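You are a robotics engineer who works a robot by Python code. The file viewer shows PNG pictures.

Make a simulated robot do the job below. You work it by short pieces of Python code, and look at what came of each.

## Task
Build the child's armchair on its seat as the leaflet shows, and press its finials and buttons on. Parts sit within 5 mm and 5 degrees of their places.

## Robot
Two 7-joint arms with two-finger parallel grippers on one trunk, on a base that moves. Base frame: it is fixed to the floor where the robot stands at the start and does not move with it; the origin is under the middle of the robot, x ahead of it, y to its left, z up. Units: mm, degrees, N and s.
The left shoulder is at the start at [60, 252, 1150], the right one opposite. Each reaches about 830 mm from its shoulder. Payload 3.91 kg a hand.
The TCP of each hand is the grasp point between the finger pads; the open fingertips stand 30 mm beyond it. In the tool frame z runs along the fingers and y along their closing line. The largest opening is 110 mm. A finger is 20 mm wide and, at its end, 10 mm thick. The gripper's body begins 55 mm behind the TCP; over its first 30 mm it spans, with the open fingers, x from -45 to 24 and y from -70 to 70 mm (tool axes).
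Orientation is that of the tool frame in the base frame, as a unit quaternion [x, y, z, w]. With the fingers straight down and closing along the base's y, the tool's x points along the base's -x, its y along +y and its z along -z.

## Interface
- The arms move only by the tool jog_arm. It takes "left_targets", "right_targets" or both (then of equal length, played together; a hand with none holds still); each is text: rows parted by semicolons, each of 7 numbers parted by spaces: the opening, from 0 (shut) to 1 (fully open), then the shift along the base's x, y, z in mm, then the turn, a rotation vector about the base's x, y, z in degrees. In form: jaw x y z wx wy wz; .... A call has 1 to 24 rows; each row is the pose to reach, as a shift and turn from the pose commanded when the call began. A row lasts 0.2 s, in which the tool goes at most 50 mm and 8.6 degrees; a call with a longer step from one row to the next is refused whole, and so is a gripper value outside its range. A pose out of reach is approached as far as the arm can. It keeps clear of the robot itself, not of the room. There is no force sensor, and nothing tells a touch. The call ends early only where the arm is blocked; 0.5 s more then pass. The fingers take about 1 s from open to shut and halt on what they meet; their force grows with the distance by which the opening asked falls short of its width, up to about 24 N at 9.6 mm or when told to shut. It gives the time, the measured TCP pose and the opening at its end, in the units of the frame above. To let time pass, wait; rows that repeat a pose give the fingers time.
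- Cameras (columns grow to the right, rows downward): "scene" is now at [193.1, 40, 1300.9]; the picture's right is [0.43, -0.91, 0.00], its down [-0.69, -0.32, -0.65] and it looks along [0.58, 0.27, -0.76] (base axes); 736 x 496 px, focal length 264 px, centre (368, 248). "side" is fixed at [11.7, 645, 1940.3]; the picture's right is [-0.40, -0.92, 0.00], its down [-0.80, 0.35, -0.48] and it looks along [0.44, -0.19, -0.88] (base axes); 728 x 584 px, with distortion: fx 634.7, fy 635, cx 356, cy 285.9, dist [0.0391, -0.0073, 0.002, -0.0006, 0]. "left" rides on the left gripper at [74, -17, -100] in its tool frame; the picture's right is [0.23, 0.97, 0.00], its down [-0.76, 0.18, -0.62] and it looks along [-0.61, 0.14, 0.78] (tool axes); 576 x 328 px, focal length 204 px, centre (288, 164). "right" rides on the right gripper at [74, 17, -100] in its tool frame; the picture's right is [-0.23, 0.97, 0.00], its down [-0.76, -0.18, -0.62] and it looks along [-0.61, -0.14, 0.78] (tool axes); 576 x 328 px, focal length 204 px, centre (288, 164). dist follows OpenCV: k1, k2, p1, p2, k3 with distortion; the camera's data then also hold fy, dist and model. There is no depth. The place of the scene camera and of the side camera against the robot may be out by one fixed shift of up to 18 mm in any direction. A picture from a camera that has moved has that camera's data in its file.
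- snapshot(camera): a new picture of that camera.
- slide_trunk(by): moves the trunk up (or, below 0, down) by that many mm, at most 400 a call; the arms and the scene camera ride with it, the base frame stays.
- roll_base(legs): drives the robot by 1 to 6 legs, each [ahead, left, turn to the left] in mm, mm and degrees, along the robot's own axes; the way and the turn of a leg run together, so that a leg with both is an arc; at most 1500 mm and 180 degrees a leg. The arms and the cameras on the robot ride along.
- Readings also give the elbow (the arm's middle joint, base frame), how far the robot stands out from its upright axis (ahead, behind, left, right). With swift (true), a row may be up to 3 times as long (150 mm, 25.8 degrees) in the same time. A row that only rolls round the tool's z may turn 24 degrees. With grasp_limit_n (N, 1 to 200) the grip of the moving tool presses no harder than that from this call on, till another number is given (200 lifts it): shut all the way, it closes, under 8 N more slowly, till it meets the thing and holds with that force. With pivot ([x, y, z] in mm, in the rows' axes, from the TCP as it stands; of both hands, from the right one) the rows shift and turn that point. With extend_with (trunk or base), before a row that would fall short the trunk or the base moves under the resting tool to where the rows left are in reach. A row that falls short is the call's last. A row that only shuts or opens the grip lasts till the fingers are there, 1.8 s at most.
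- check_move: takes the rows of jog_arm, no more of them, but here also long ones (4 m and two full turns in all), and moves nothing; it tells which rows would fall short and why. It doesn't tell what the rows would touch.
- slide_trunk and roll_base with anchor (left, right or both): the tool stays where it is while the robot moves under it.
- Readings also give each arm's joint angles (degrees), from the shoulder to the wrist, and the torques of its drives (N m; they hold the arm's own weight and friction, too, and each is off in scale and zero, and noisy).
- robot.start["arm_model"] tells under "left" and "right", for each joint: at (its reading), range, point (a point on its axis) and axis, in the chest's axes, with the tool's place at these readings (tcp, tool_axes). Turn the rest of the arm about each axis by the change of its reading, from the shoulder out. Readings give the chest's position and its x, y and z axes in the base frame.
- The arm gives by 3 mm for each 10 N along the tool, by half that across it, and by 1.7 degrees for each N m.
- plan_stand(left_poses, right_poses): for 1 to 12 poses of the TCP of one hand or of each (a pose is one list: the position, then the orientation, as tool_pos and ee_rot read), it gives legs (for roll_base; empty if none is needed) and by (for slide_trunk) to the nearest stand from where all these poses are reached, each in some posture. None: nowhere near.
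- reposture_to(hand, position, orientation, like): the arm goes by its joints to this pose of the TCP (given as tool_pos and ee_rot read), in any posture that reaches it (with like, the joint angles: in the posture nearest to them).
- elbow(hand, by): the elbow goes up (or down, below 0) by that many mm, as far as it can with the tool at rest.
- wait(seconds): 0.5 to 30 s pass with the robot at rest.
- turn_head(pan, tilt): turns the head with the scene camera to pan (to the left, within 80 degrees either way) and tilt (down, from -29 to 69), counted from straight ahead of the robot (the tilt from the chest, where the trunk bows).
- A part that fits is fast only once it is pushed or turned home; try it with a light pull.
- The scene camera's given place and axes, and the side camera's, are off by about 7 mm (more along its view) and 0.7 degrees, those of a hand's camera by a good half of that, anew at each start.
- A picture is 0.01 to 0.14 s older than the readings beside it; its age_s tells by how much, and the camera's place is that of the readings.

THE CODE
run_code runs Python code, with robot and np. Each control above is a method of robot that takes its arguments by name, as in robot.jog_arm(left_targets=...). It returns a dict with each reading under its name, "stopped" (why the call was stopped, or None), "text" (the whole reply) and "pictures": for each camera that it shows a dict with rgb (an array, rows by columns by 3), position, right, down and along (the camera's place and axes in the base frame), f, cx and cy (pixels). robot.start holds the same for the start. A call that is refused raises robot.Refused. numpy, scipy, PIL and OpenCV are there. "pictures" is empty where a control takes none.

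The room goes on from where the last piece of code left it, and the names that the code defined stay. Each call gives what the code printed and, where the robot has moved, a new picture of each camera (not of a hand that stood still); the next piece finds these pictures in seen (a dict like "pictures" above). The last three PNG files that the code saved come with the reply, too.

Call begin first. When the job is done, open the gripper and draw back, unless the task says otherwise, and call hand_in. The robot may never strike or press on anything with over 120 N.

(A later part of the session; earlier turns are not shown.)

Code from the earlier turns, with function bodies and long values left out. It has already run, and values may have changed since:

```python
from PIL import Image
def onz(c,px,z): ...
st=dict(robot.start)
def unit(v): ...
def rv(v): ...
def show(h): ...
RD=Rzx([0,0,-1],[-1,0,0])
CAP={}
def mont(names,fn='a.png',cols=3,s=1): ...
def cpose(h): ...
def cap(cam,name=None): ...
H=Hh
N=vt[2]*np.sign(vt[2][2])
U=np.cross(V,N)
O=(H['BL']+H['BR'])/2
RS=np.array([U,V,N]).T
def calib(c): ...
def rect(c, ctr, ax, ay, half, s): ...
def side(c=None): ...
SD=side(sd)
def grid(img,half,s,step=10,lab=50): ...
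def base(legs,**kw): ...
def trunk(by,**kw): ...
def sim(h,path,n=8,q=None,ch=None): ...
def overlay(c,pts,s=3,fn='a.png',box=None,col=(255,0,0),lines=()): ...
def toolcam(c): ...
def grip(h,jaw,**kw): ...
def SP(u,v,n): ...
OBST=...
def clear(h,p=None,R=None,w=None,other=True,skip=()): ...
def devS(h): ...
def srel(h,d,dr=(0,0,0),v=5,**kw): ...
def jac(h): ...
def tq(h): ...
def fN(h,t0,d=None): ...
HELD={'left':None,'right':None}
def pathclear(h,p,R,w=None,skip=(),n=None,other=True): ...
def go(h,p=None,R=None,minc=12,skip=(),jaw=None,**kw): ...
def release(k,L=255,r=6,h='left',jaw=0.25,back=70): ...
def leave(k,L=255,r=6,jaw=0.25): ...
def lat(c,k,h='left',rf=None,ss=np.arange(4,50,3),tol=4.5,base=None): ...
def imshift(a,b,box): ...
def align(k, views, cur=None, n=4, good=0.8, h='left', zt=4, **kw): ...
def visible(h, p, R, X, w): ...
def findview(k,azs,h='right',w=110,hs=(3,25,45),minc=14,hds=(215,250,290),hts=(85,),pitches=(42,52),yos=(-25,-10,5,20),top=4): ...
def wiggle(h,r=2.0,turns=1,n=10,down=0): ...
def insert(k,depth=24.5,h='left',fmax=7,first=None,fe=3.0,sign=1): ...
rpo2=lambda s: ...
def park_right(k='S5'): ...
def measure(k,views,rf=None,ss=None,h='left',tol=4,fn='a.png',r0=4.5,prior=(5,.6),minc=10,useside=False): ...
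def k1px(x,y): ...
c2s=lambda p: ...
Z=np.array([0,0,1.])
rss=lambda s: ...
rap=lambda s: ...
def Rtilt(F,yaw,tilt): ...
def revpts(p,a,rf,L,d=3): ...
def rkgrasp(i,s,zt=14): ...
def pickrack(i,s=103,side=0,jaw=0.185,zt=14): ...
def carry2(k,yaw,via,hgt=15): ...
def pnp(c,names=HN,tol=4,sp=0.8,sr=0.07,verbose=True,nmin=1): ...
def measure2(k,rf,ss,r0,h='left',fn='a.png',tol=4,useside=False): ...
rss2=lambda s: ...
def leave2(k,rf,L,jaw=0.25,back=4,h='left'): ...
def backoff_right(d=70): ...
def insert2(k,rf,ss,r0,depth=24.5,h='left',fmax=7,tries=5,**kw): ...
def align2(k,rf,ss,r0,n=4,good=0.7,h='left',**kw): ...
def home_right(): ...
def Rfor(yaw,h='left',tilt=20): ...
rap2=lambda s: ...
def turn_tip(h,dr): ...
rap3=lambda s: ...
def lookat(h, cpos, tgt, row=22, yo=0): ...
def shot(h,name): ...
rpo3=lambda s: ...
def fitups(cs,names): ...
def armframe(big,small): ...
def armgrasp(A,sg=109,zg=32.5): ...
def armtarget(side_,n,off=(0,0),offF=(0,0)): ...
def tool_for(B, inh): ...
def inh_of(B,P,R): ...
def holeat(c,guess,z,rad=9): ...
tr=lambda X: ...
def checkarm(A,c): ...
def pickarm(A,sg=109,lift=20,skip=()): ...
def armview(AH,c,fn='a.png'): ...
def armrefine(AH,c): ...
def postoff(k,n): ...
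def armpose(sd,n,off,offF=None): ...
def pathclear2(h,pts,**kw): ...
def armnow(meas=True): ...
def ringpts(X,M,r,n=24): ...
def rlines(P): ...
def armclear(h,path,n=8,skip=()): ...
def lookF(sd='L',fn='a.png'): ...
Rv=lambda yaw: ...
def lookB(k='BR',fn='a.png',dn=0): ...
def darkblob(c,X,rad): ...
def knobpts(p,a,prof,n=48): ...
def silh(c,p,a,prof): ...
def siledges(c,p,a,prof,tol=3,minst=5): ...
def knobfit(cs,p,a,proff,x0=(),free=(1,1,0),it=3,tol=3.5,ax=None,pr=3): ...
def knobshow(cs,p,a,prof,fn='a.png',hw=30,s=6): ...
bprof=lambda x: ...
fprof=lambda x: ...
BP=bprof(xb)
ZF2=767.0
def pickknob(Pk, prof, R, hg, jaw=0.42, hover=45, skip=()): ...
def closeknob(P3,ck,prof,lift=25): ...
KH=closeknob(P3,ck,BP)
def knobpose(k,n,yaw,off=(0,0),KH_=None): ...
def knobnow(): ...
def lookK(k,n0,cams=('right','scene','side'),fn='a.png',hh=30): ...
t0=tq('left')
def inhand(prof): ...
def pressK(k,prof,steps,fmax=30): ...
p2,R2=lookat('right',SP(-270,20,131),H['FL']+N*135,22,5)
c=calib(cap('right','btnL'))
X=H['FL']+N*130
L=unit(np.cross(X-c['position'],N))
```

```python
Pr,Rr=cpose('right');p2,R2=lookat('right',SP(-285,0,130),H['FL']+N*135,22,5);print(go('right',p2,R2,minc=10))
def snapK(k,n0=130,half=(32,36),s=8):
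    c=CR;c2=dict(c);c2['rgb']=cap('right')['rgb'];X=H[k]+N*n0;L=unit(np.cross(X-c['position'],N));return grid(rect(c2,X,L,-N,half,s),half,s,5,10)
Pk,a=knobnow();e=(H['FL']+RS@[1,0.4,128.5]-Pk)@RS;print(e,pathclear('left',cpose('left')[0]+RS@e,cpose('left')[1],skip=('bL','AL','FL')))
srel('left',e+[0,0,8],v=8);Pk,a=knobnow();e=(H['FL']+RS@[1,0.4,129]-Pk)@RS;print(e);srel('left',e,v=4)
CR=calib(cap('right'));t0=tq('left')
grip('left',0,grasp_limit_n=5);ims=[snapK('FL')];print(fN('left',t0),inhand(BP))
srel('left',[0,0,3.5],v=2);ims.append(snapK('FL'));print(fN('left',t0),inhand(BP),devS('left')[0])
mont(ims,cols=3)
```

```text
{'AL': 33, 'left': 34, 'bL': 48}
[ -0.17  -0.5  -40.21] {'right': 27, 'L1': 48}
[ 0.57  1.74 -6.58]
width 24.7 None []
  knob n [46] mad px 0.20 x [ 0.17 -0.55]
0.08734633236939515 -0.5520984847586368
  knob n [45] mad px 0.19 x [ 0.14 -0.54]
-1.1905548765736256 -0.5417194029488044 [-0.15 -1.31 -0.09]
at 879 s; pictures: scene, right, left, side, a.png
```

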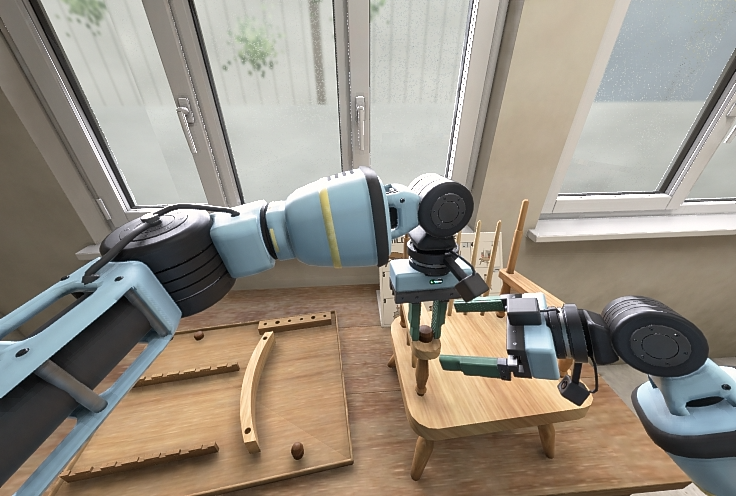

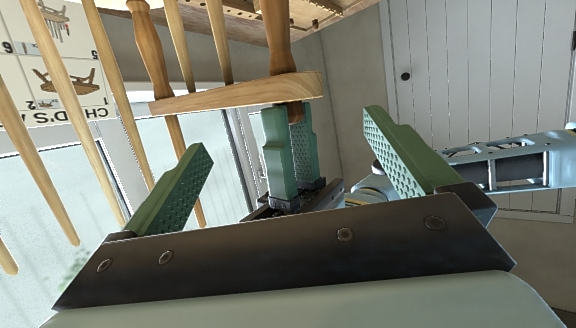

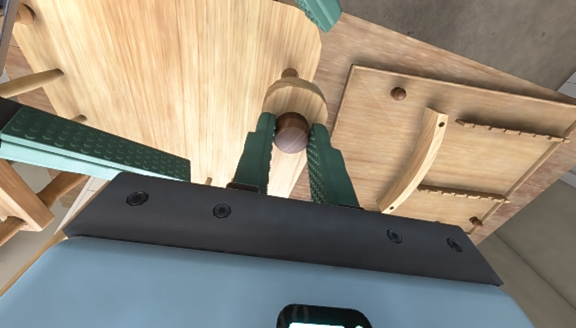

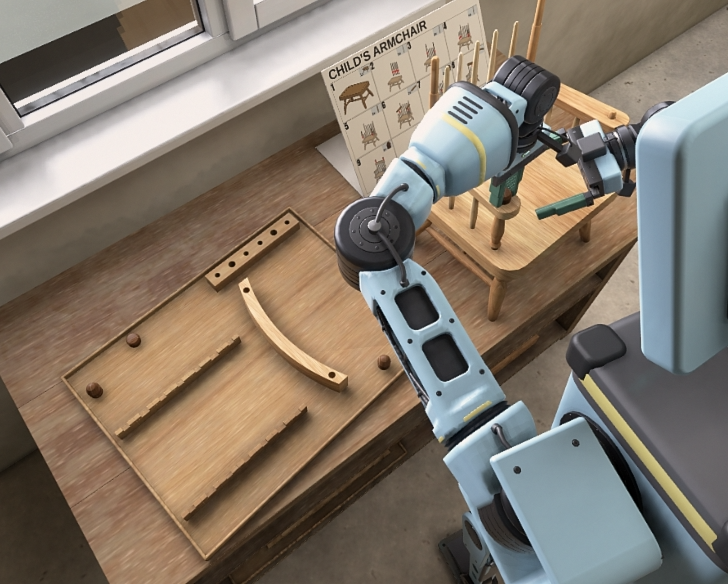

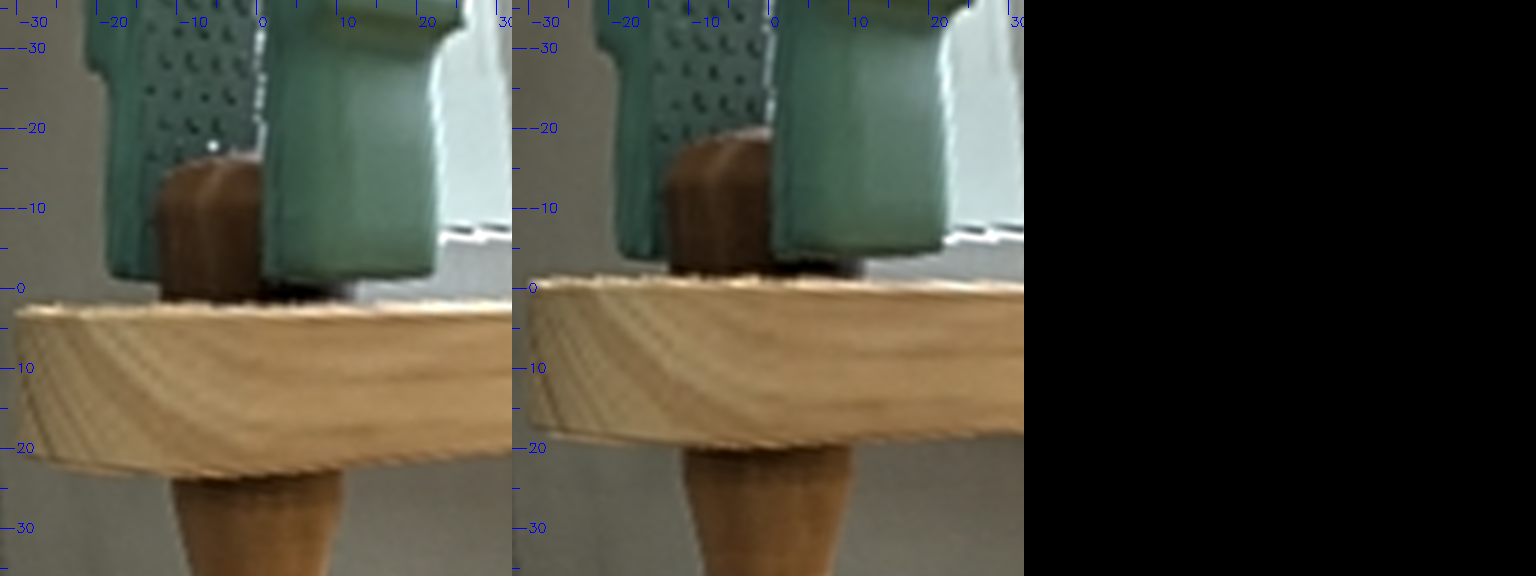

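```python
srel('left',[0,0,-3.5],v=2);grip('left',0,grasp_limit_n=200)
srel('left',[0,0,-3.5],v=2);print(fN('left',t0));ims.append(snapK('FL'))
srel('left',[0,0,3],v=3);grip('left',0.4);srel('left',[0,0,50],v=10);ims.append(snapK('FL'));mont([ims[0],ims[2],ims[3]],cols=3)
Pr,Rr=cpose('right');print(go('right',Pr-Rr[:,2]*110-U*20,Rr))
```

```text
width 23.9 None []
7.951387017284226
width 44.0 None []
{'left': 43, 'AL': 47, 'bL': 64}
at 885 s; pictures: scene, right, left, side, a.png
```

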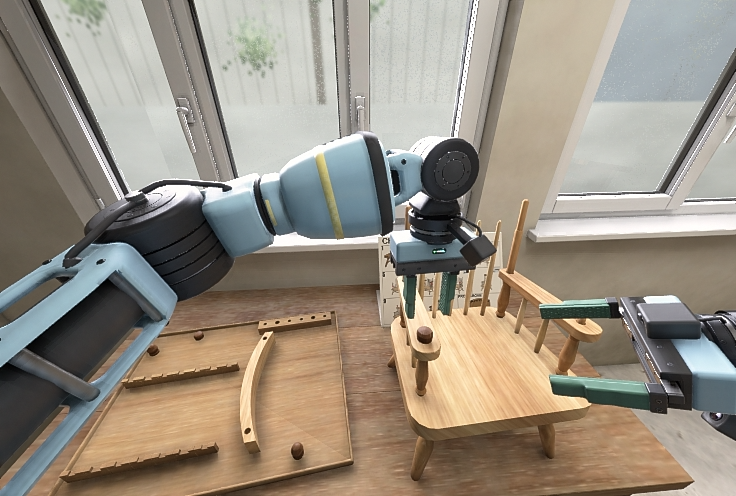

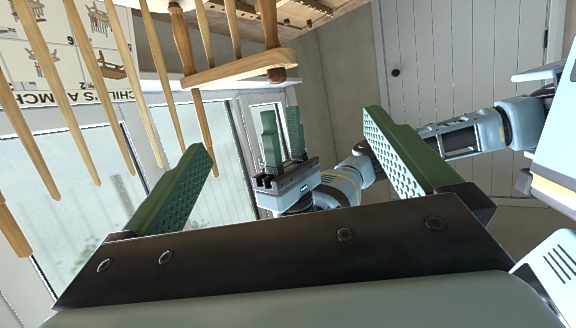

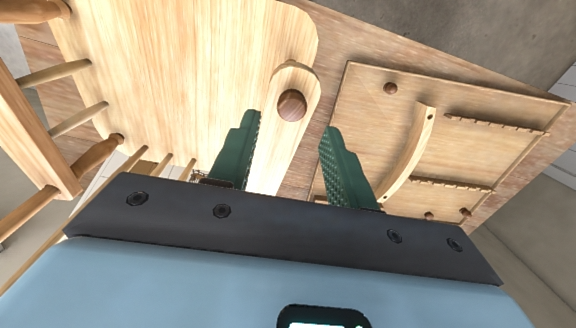

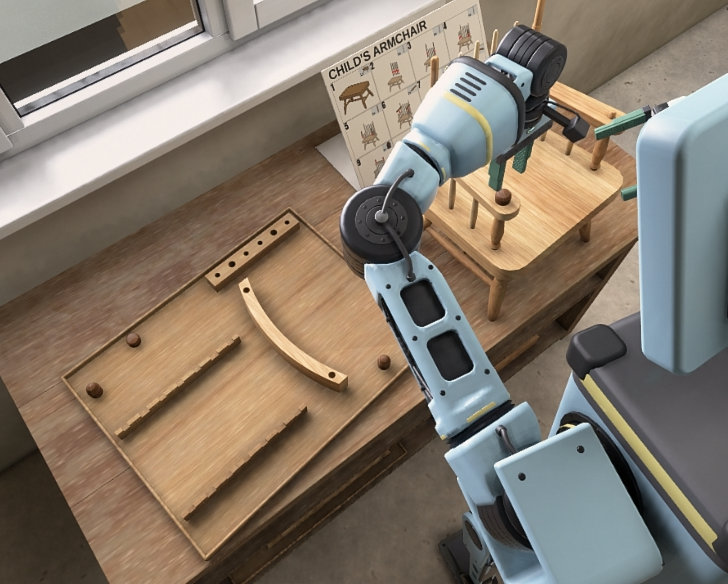

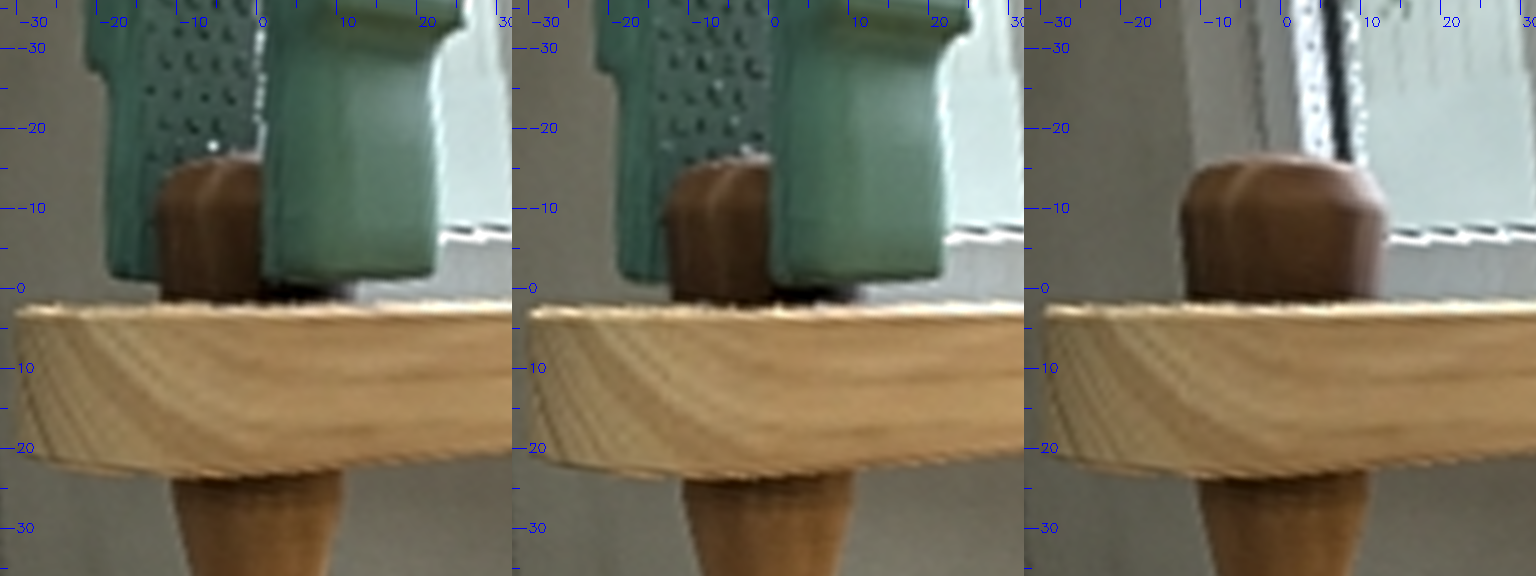

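```python
RP=rv([0,0,30])@rv([0,-25,0])@RD
print(go('right',[400,-170,1150],RP));print(go('right',[370,-260,1150],RP));show('right')
print(go('left',[470,330,1200]));print(go('left',[500,500,1050],Rv(10)));show('left')
Pr,Rr=cpose('right');print(pathclear('right',Pr+[-15,265,-100],Rr))
ch=(np.array([25+45,448,1150.]),rv([0,26,0]));q=np.array(st['left_joint angles'])
sim('left',[([620,830,900],Rv(20)),([660,845,800],Rv(20)),([590,936,800],Rv(30))],q=q,ch=ch)
s=side();print([onz(s,(585,440),z).round() for z in(250,350,450)])
```

```text
{'AR': 69, 'FR': 91}
{}
right p [ 367.9 -261.1 1150.5] z [ 0.37  0.21 -0.91] x [-0.78 -0.46 -0.42] w 110.1 q [4.9, 67.9, 38.8, 126.3, 90.4, -102.9, -2.5] el [68.2, -384.4, 1134.3]
{'bL': 39, 'FL': 41, 'AL': 56}
{}
left p [ 501.2  499.3 1051.1] z [-0. -0. -1.] x [-0.99 -0.17  0.  ] w 44.0 q [101.3, 57.1, -90.7, 102.5, 90.2, -89.5, 55.4] el [264.3, 700.7, 1247.9]
{'seat': 79}
[109.  49. -87.  73.  86. -86.  45.] err 0.0 margin 26 elbow [ 329.  930. 1111.]
[100.  37. -88.  48.  85. -76.  32.] err 0.0 margin 30 elbow [ 362.  875. 1065.]
[ 98.  55. -87.  64.  86. -74.  39.] err 0.0 margin 39 elbow [ 294.  955. 1075.]
[array([190., -96., 250.]), array([180., -52., 350.]), array([170.,  -7., 450.])]
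at 891 s; pictures: scene, right, left, side
```

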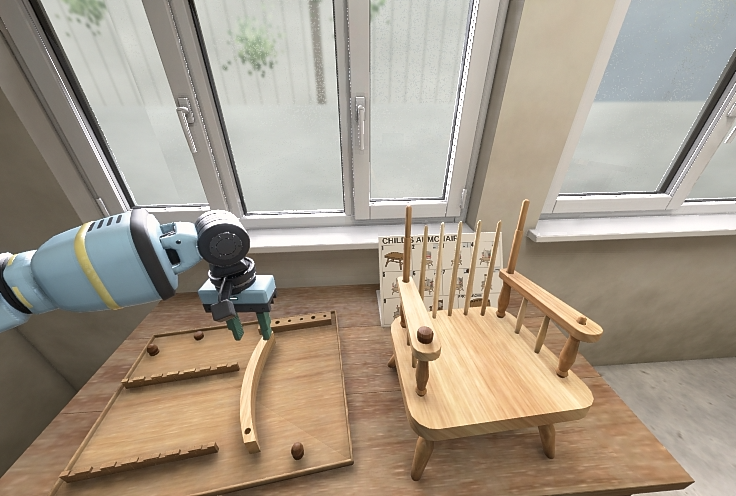

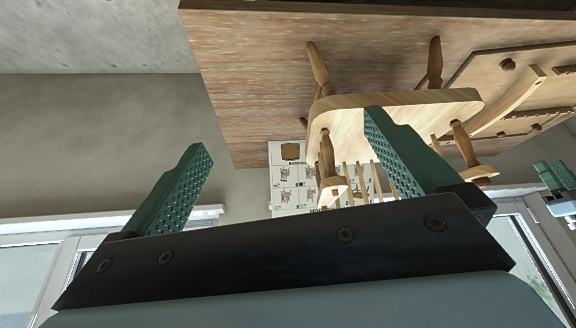

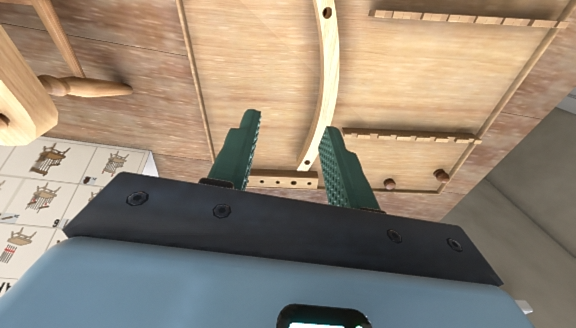

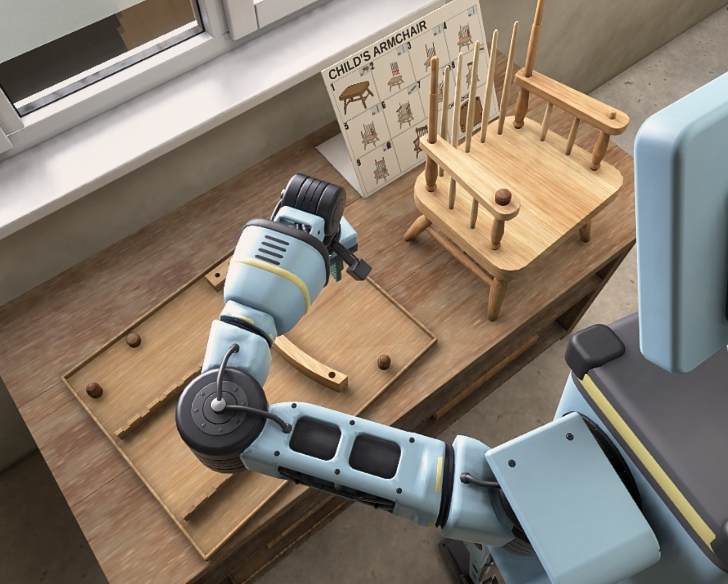

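```python
base([[-18,235,0]]);trunk(-75);print(clear('right'))
print(go('left',[620,870,900],Rv(25),jaw=0.8));c1=calib(cap('left','b21'));show('left')
sd=side(CAP['side1']) if 'side1' in CAP else SD
PB2,_=knobfit([c1,SD],np.array([660,845,ZF2]),Z,lambda x:BP,tol=5);print(PB2)
FP=[(0,12.2),(14,12.9),(19,12.4),(25,9),(29,3)]
PF2,_=knobfit([c1,SD],np.array([590,936,ZF2]),Z,lambda x:FP,tol=5);print(PF2)
mont(knobshow([c1,SD],PB2,Z,BP,None)+knobshow([c1,SD],PF2,Z,FP,None),cols=4)
```

```text
None [] [25.0, 416.1, -0.0] [18.8, 416.8, 1250.1] [512.0, 280.0, 583.0, 641.0]
None [] [60.4, 418.3, 1169.6] [[0.912, -0.0016, -0.4103], [0.0018, 1.0, 0.0], [0.4103, -0.0008, 0.912]] [-423.0, 91.0]
{'seat': 109, 'AR': 139, 'FR': 162, 'AL': 169}
{}
left p [620.1 872.5 900.6] z [ 0.  0. -1.] x [-0.91 -0.42 -0.  ] w 88.2 q [90.4, 46.9, -57.8, 61.8, 69.1, -94.2, 34.4] el [312.7, 895.6, 1076.4]
  knob n [48, 48] mad px 0.17 x [4.81 0.57]
[664.81 845.57 767.  ]
  knob n [48, 48] mad px 0.19 x [0.71 1.32]
[590.71 937.32 767.  ]
at 898 s; pictures: scene, right, left, side, a.png
```

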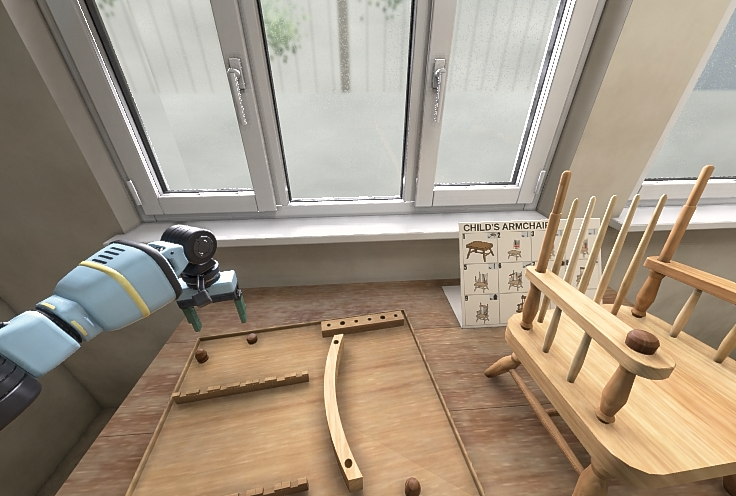

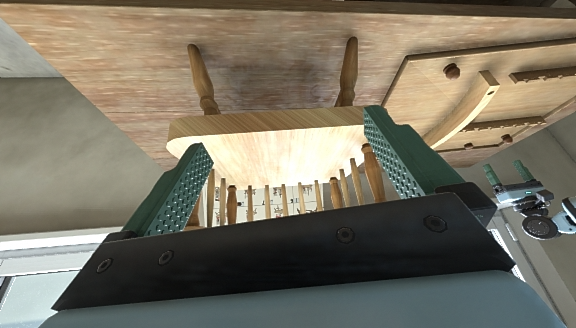

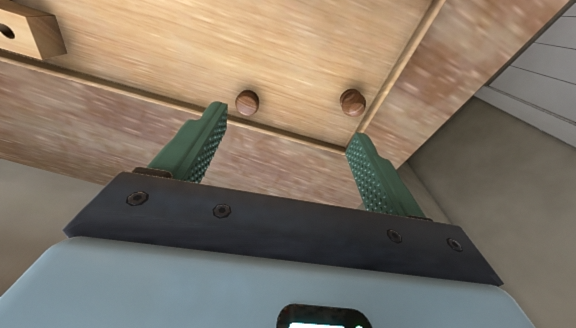

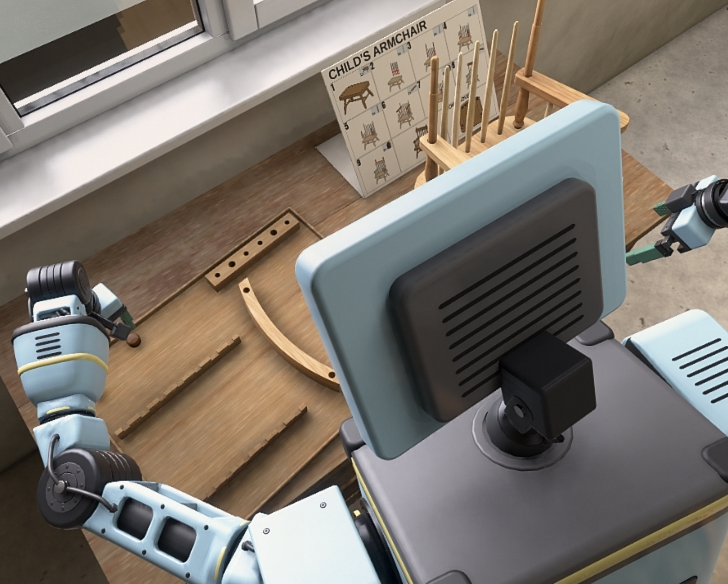

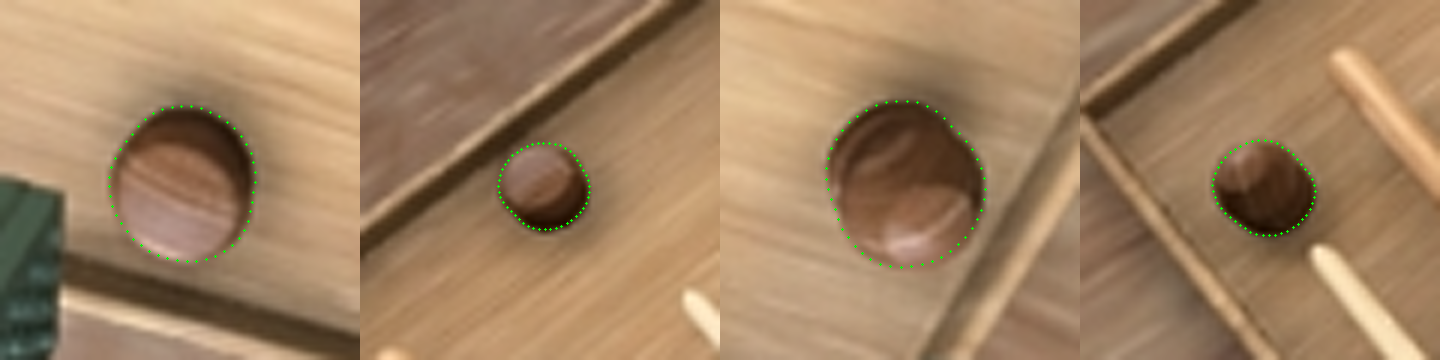

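```python
OBST['fin2']=knobpts(PF2,Z,FP,12)
grip('left',0.42)
P3,ck=pickknob(PB2,BP,Rv(20.6),np.array([0,0,33.]))
o=(P3-ck['P'])@ck['R'];print(o);assert abs(o[0])<2 and abs(o[1])<3 and 31<o[2]<35
KH=closeknob(P3,ck,BP,lift=30)
```

```text
width 46.2 None []
{'fin2': 72}
  knob n [48] mad px 0.11 x [-1.07 -0.09]
{'fin2': 71}
  knob n [48] mad px 0.10 x [ 0.74 -0.8 ]
err [ 1.04 -1.68  0.8 ]
  knob n [47] mad px 0.10 x [-0.59 -0.08]
err [-0.27  1.22 -4.43]
f 0.09147077040876682 z -0.8457617896062857
  knob n [48] mad px 0.09 x [0.3  0.23]
[-0.13  0.39 32.16]
width 24.7 None []
  knob n [46] mad px 0.10 x [ 0.   -0.16]
  knob n [45] mad px 0.18 x [0.06 0.01]
in hand [-0.13  0.39 32.16] [-0.14 -0.16 32.16] [-0.2  -0.15 32.16] [-0.  0. -1.] width 24.7
at 904 s; pictures: scene, left, side, a.png
```

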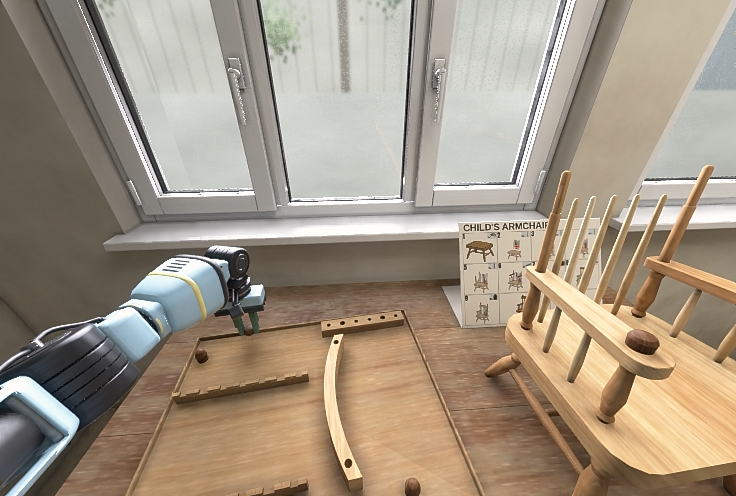

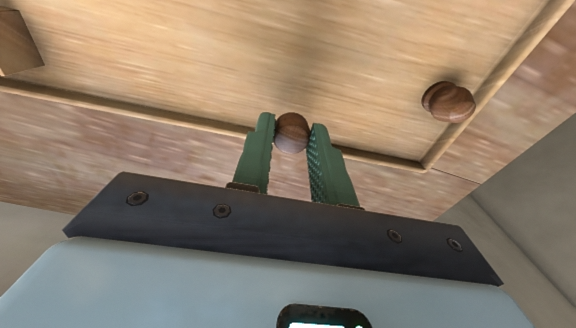

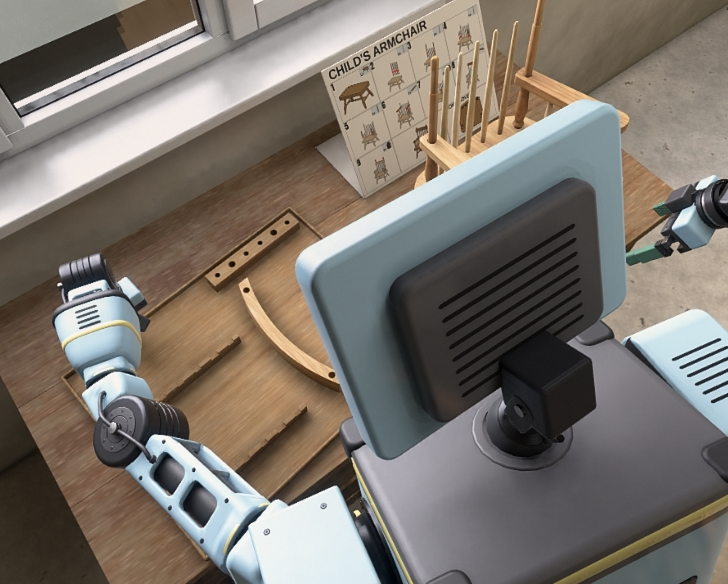

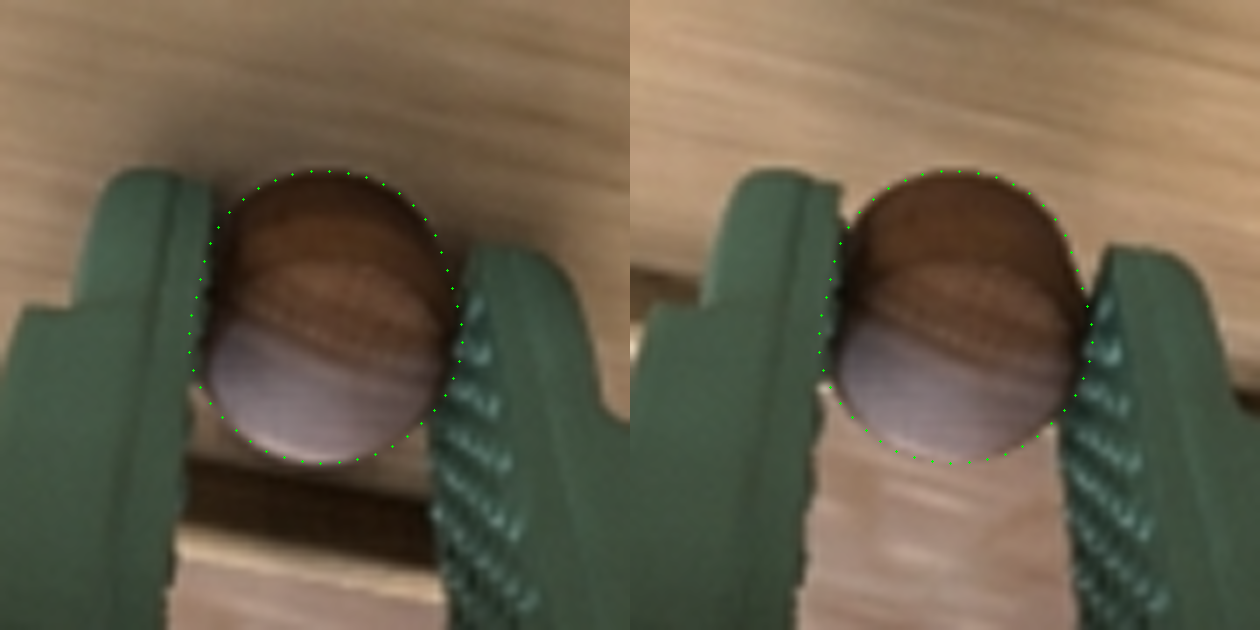

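```python
print(go('left',[620,820,900]));print(go('left',[500,600,1080],Rv(17)));trunk(75)
print(go('left',[470,480,1190],Rv(17)));show('left')
P,R=cpose('left');print(pathclear('left',P+[80,-525,0],R));Pr,Rr=cpose('right');print(pathclear('right',Pr+[80,-525,0],Rr))
base([[80,-525,0]])
Pt,Rt=knobpose('FR',175,0,(0.8,-1));print(pathclear('left',Pt,Rt));armclear('left',[(Pt,Rt),(Pt-N*50,Rt)])
print(go('left',Pt,Rt,v=20));show('left');print(devS('left'))
cl=calib(cap('left','k_FR'))
_=overlay(cl,[H['FR']+N*141],8,'a.png',(245,70,335,160),lines=rlines(ringpts(H['FR']+N*128,RS,6.5)))
```

```text
{'fin2': 87}
{}
None [] [18.8, 418.0, 1250.4] [[0.9815, -0.0018, -0.1913], [0.0018, 1.0, 0.0], [0.1913, -0.0004, 0.9815]] [-498.0, 16.0]
{}
left p [ 466.8  481.3 1191. ] z [-0.01 -0.   -1.  ] x [-0.96 -0.29  0.01] w 24.7 q [113.4, 21.0, -82.5, 92.3, 102.2, -101.1, 90.1] el [354.4, 759.6, 1316.1]
{'bL': 56, 'FL': 57, 'FR': 64}
{}
None [] [110.2, -111.2, 1.1] [103.3, -115.9, 1249.0] [494.0, 280.0, 408.0, 638.0]
{'FR': 32, 'AR': 47, 'R1': 69}
[ 110.   11.  -84.   75.  102. -101.   83.] err 0.0 margin 14 {'bL': 134, 'BR': 136, 'FL': 137}
[106.  12. -86.  79.  99. -96.  84.] err 0.0 margin 15 {'bL': 109, 'FL': 111, 'BR': 118}
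{'FR': 32, 'AR': 47, 'R1': 69}
left p [ 582.6  -88.8 1165.7] z [-0.1  -0.02 -0.99] x [-0.95 -0.29  0.1 ] w 24.7 q [109.9, 10.7, -83.3, 75.5, 101.9, -101.1, 83.1] el [444.7, 177.0, 1296.5]
(array([-1.33,  1.72,  1.28]), array([ 0.24, -0.17,  0.13]))
at 917 s; pictures: scene, right, left, side, a.png
```

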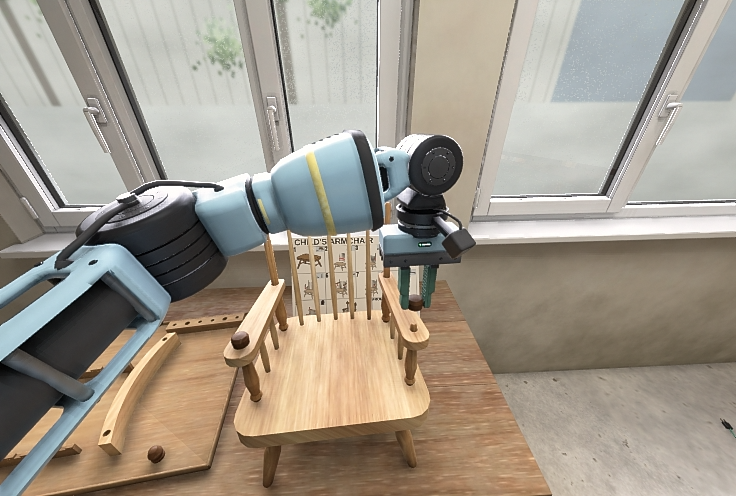

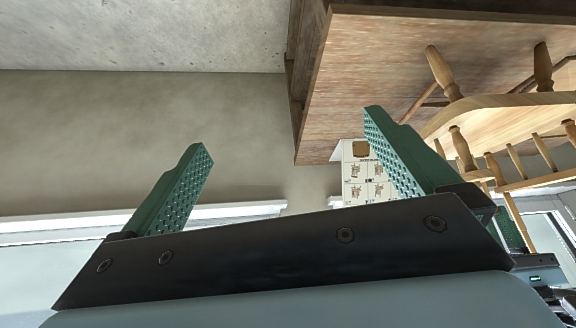

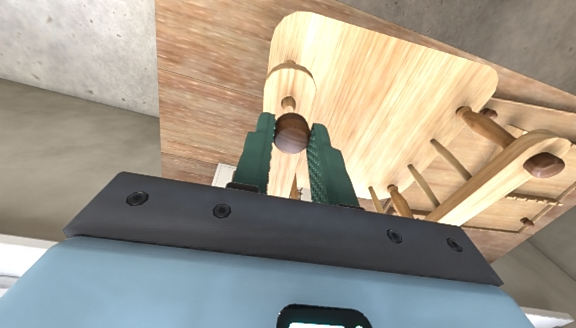

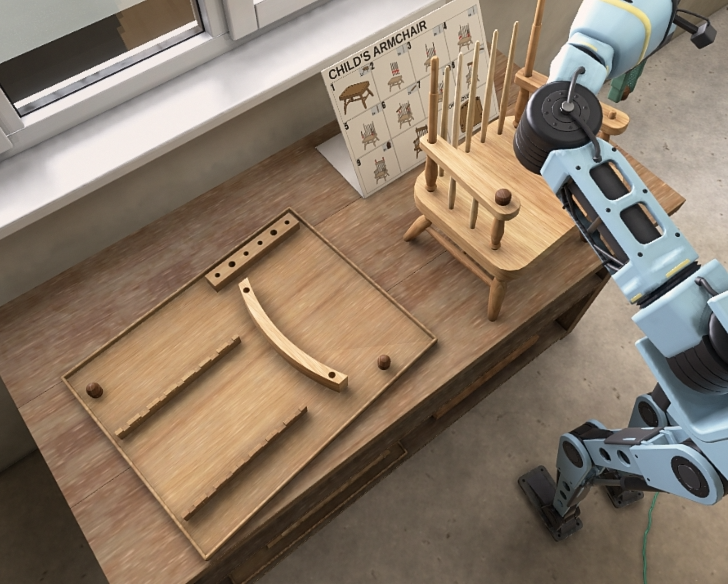

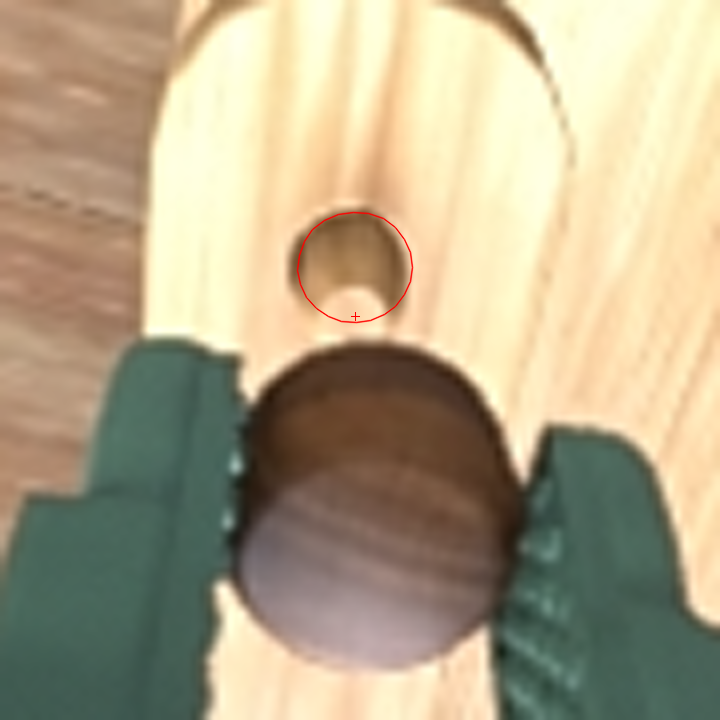

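```python
p2,R2=lookat('right',SP(-275,-290,129),H['FR']+N*137,23,5)
path=[(p2-R2[:,2]*80,R2),(p2,R2)]
print(pathclear2('right',path));armclear('right',path)
for p_,R_ in path: go('right',p_,R_,minc=15)
Pk,a=knobnow();e=(H['FR']+RS@[0,-.4,146]-Pk)@RS;print(e);print(pathclear('left',cpose('left')[0]-N*50,Rt,skip=('FR','AR')));srel('left',e,v=6)
Pk=lookK('FR',140)
```

```text
[{'left': 83, 'AR': 96}, {'AR': 35, 'left': 43, 'leftheld': 52}]
[ 49.  31. -17. 114.  90. -77. -29.] err 0.0 margin 16 {'left': 178, 'leftarm': 231, 'AR': 245}
[ 50.  23. -26. 110.  80. -73. -28.] err 0.0 margin 31 {'left': 106, 'AR': 165, 'leftarm': 175}
[  0.9   -1.57 -30.01]
{'right': 26, 'R1': 43}
knob [  1.27  -1.24 145.25] axis [-0.32 -0.05] dev [-0.08  1.43  0.35]
right L [ 0.85 -0.53]
scene L [-0.26 -0.96]
side L [-0.91 -0.42]
at 922 s; pictures: scene, right, left, side, a.png
```

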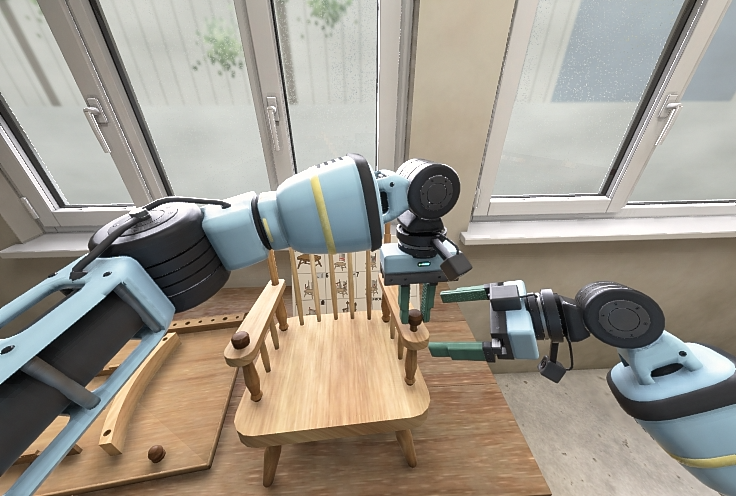

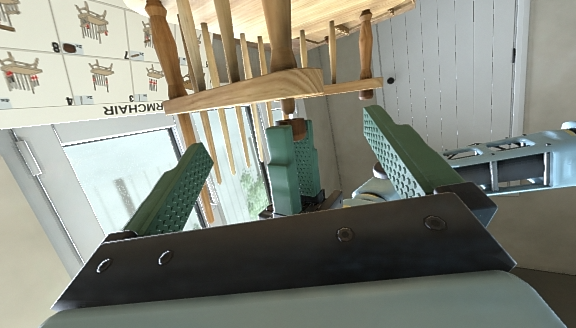

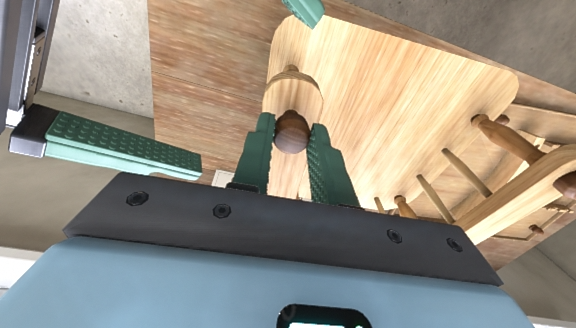

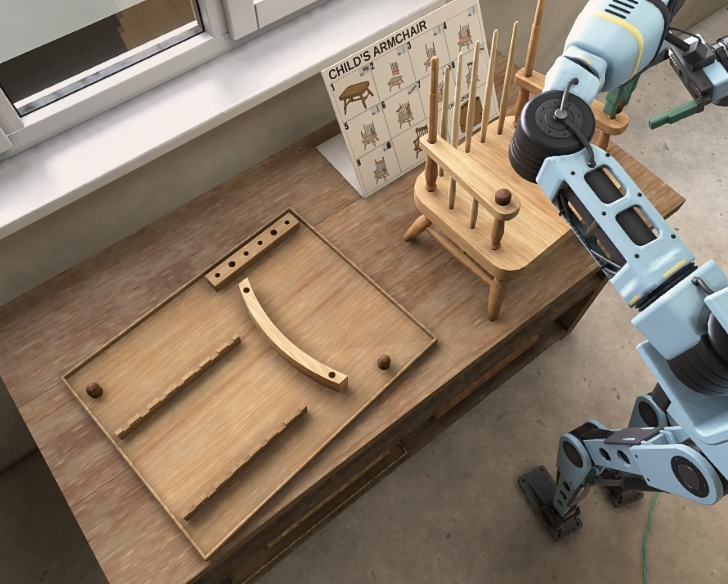

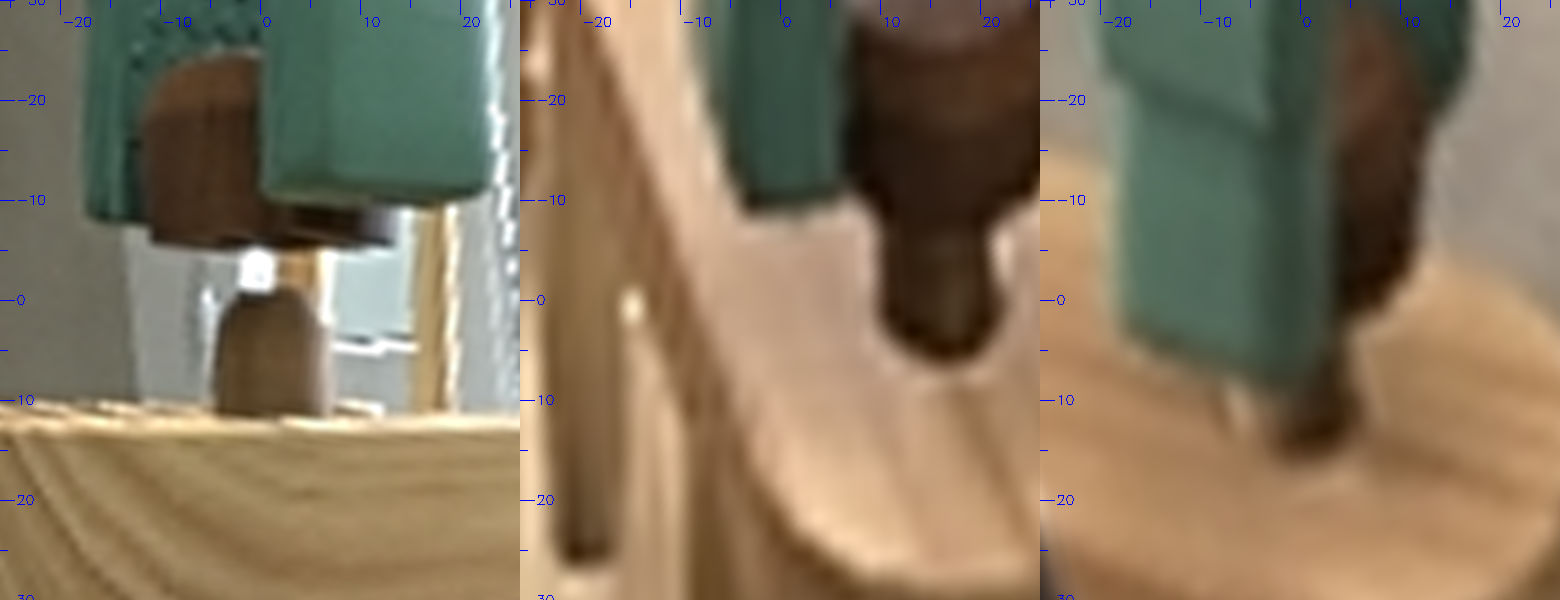

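```python
t0=tq('left')
pressK('FR',BP,[4,3,4,4,2,2,2,2,1.5,1.5],18)
Pk=lookK('FR',135)
```

```text
knob n [45] mad px 0.21 x [-0.01  0.02]
n 141.8 f 0.6 slip 0.0 dev [-0.98  2.22  1.23] w 24.7
  knob n [44] mad px 0.19 x [-0.    0.07]
n 137.4 f 0.3 slip 0.1 dev [-0.8   2.63 -0.37] w 24.7
  knob n [45] mad px 0.20 x [0.06 0.1 ]
n 134.6 f 0.2 slip 0.1 dev [-1.67  2.15  0.52] w 24.7
  knob n [46] mad px 0.22 x [0.06 0.14]
n 128.5 f 0.1 slip 0.1 dev [ 0.02  2.15 -1.54] w 24.7
  knob n [45] mad px 0.20 x [0.04 0.14]
n 128.3 f 0.0 slip 0.1 dev [-0.04  2.68  0.56] w 24.7
  knob n [45] mad px 0.18 x [0.04 0.1 ]
n 128.2 f 5.4 slip 0.1 dev [-0.19  2.52  2.54] w 24.7
  knob n [45] mad px 0.19 x [0.05 0.06]
n 128.8 f 8.4 slip 0.1 dev [0.03 2.56 4.57] w 24.7
  knob n [45] mad px 0.21 x [0.08 0.13]
n 128.1 f 15.2 slip 0.1 dev [0.4  2.35 6.4 ] w 24.7
  knob n [46] mad px 0.20 x [0.09 1.34]
n 126.6 f 15.6 slip 1.3 dev [-0.63  1.56  6.39] w 24.8
  knob n [46] mad px 0.21 x [0.07 2.53]
n 125.8 f 17.4 slip 2.5 dev [-0.55  2.29  7.29] w 24.7
knob [  0.73  -0.46 125.79] axis [-0.13  0.29] dev [-0.55  2.29  7.29]
right L [ 0.84 -0.54]
scene L [-0.26 -0.96]
side L [-0.91 -0.42]
at 928 s; pictures: scene, left, side, a.png
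```

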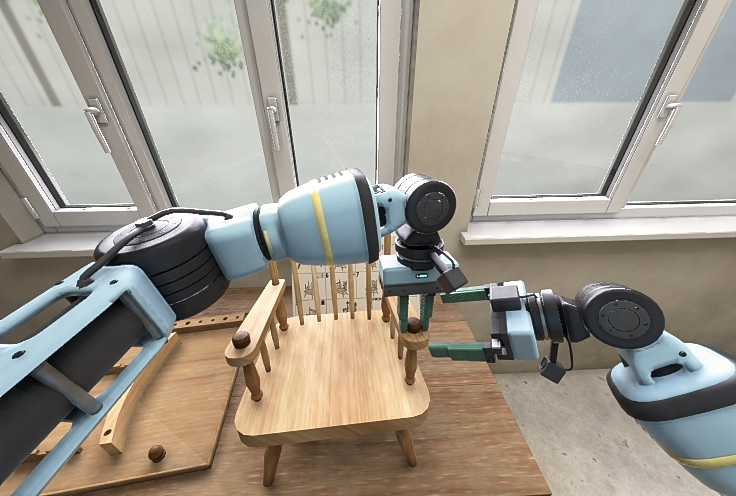

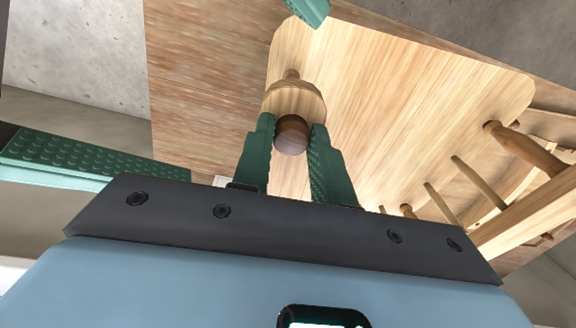

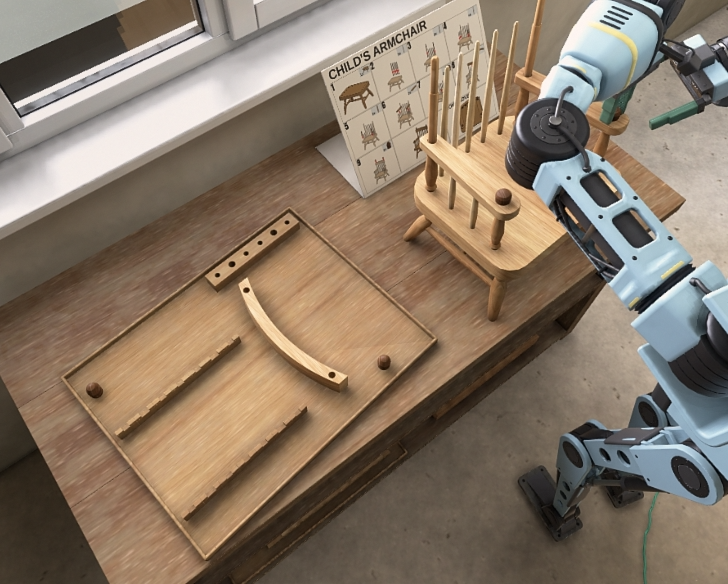

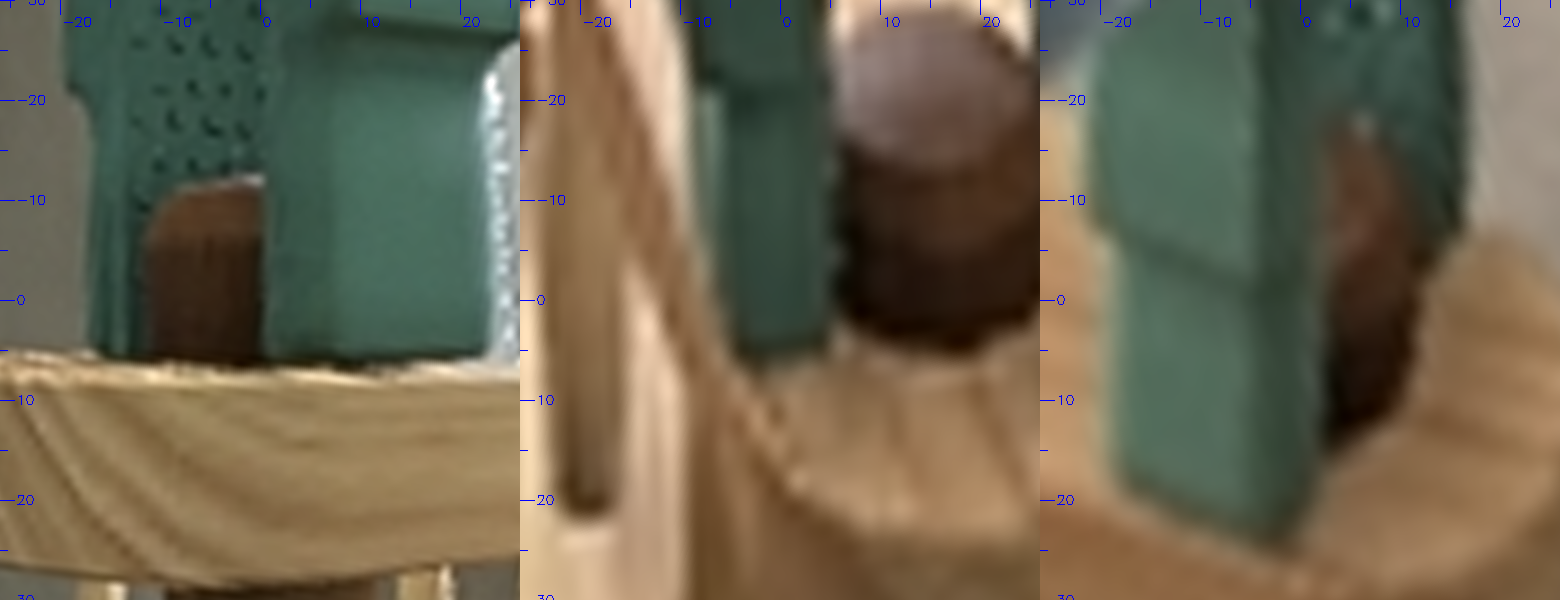

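```python
srel('left',[0,0,6],v=3);print(fN('left',t0));CR=calib(cap('right'))
grip('left',0,grasp_limit_n=5);ims=[snapK('FR')];print(fN('left',t0),inhand(BP))
srel('left',[0,0,4],v=2);ims.append(snapK('FR'));print(fN('left',t0),inhand(BP),devS('left')[0])
mont(ims,cols=2)
```

```text
0.46790333509365684
width 25.2 None []
  knob n [47] mad px 0.21 x [0.01 2.56]
-1.2336257674631597 2.5574635423374397
  knob n [47] mad px 0.20 x [0.05 2.56]
-1.9301503236576785 2.559983819332321 [-0.42  1.95  0.02]
at 930 s; pictures: scene, left, side, a.png
```

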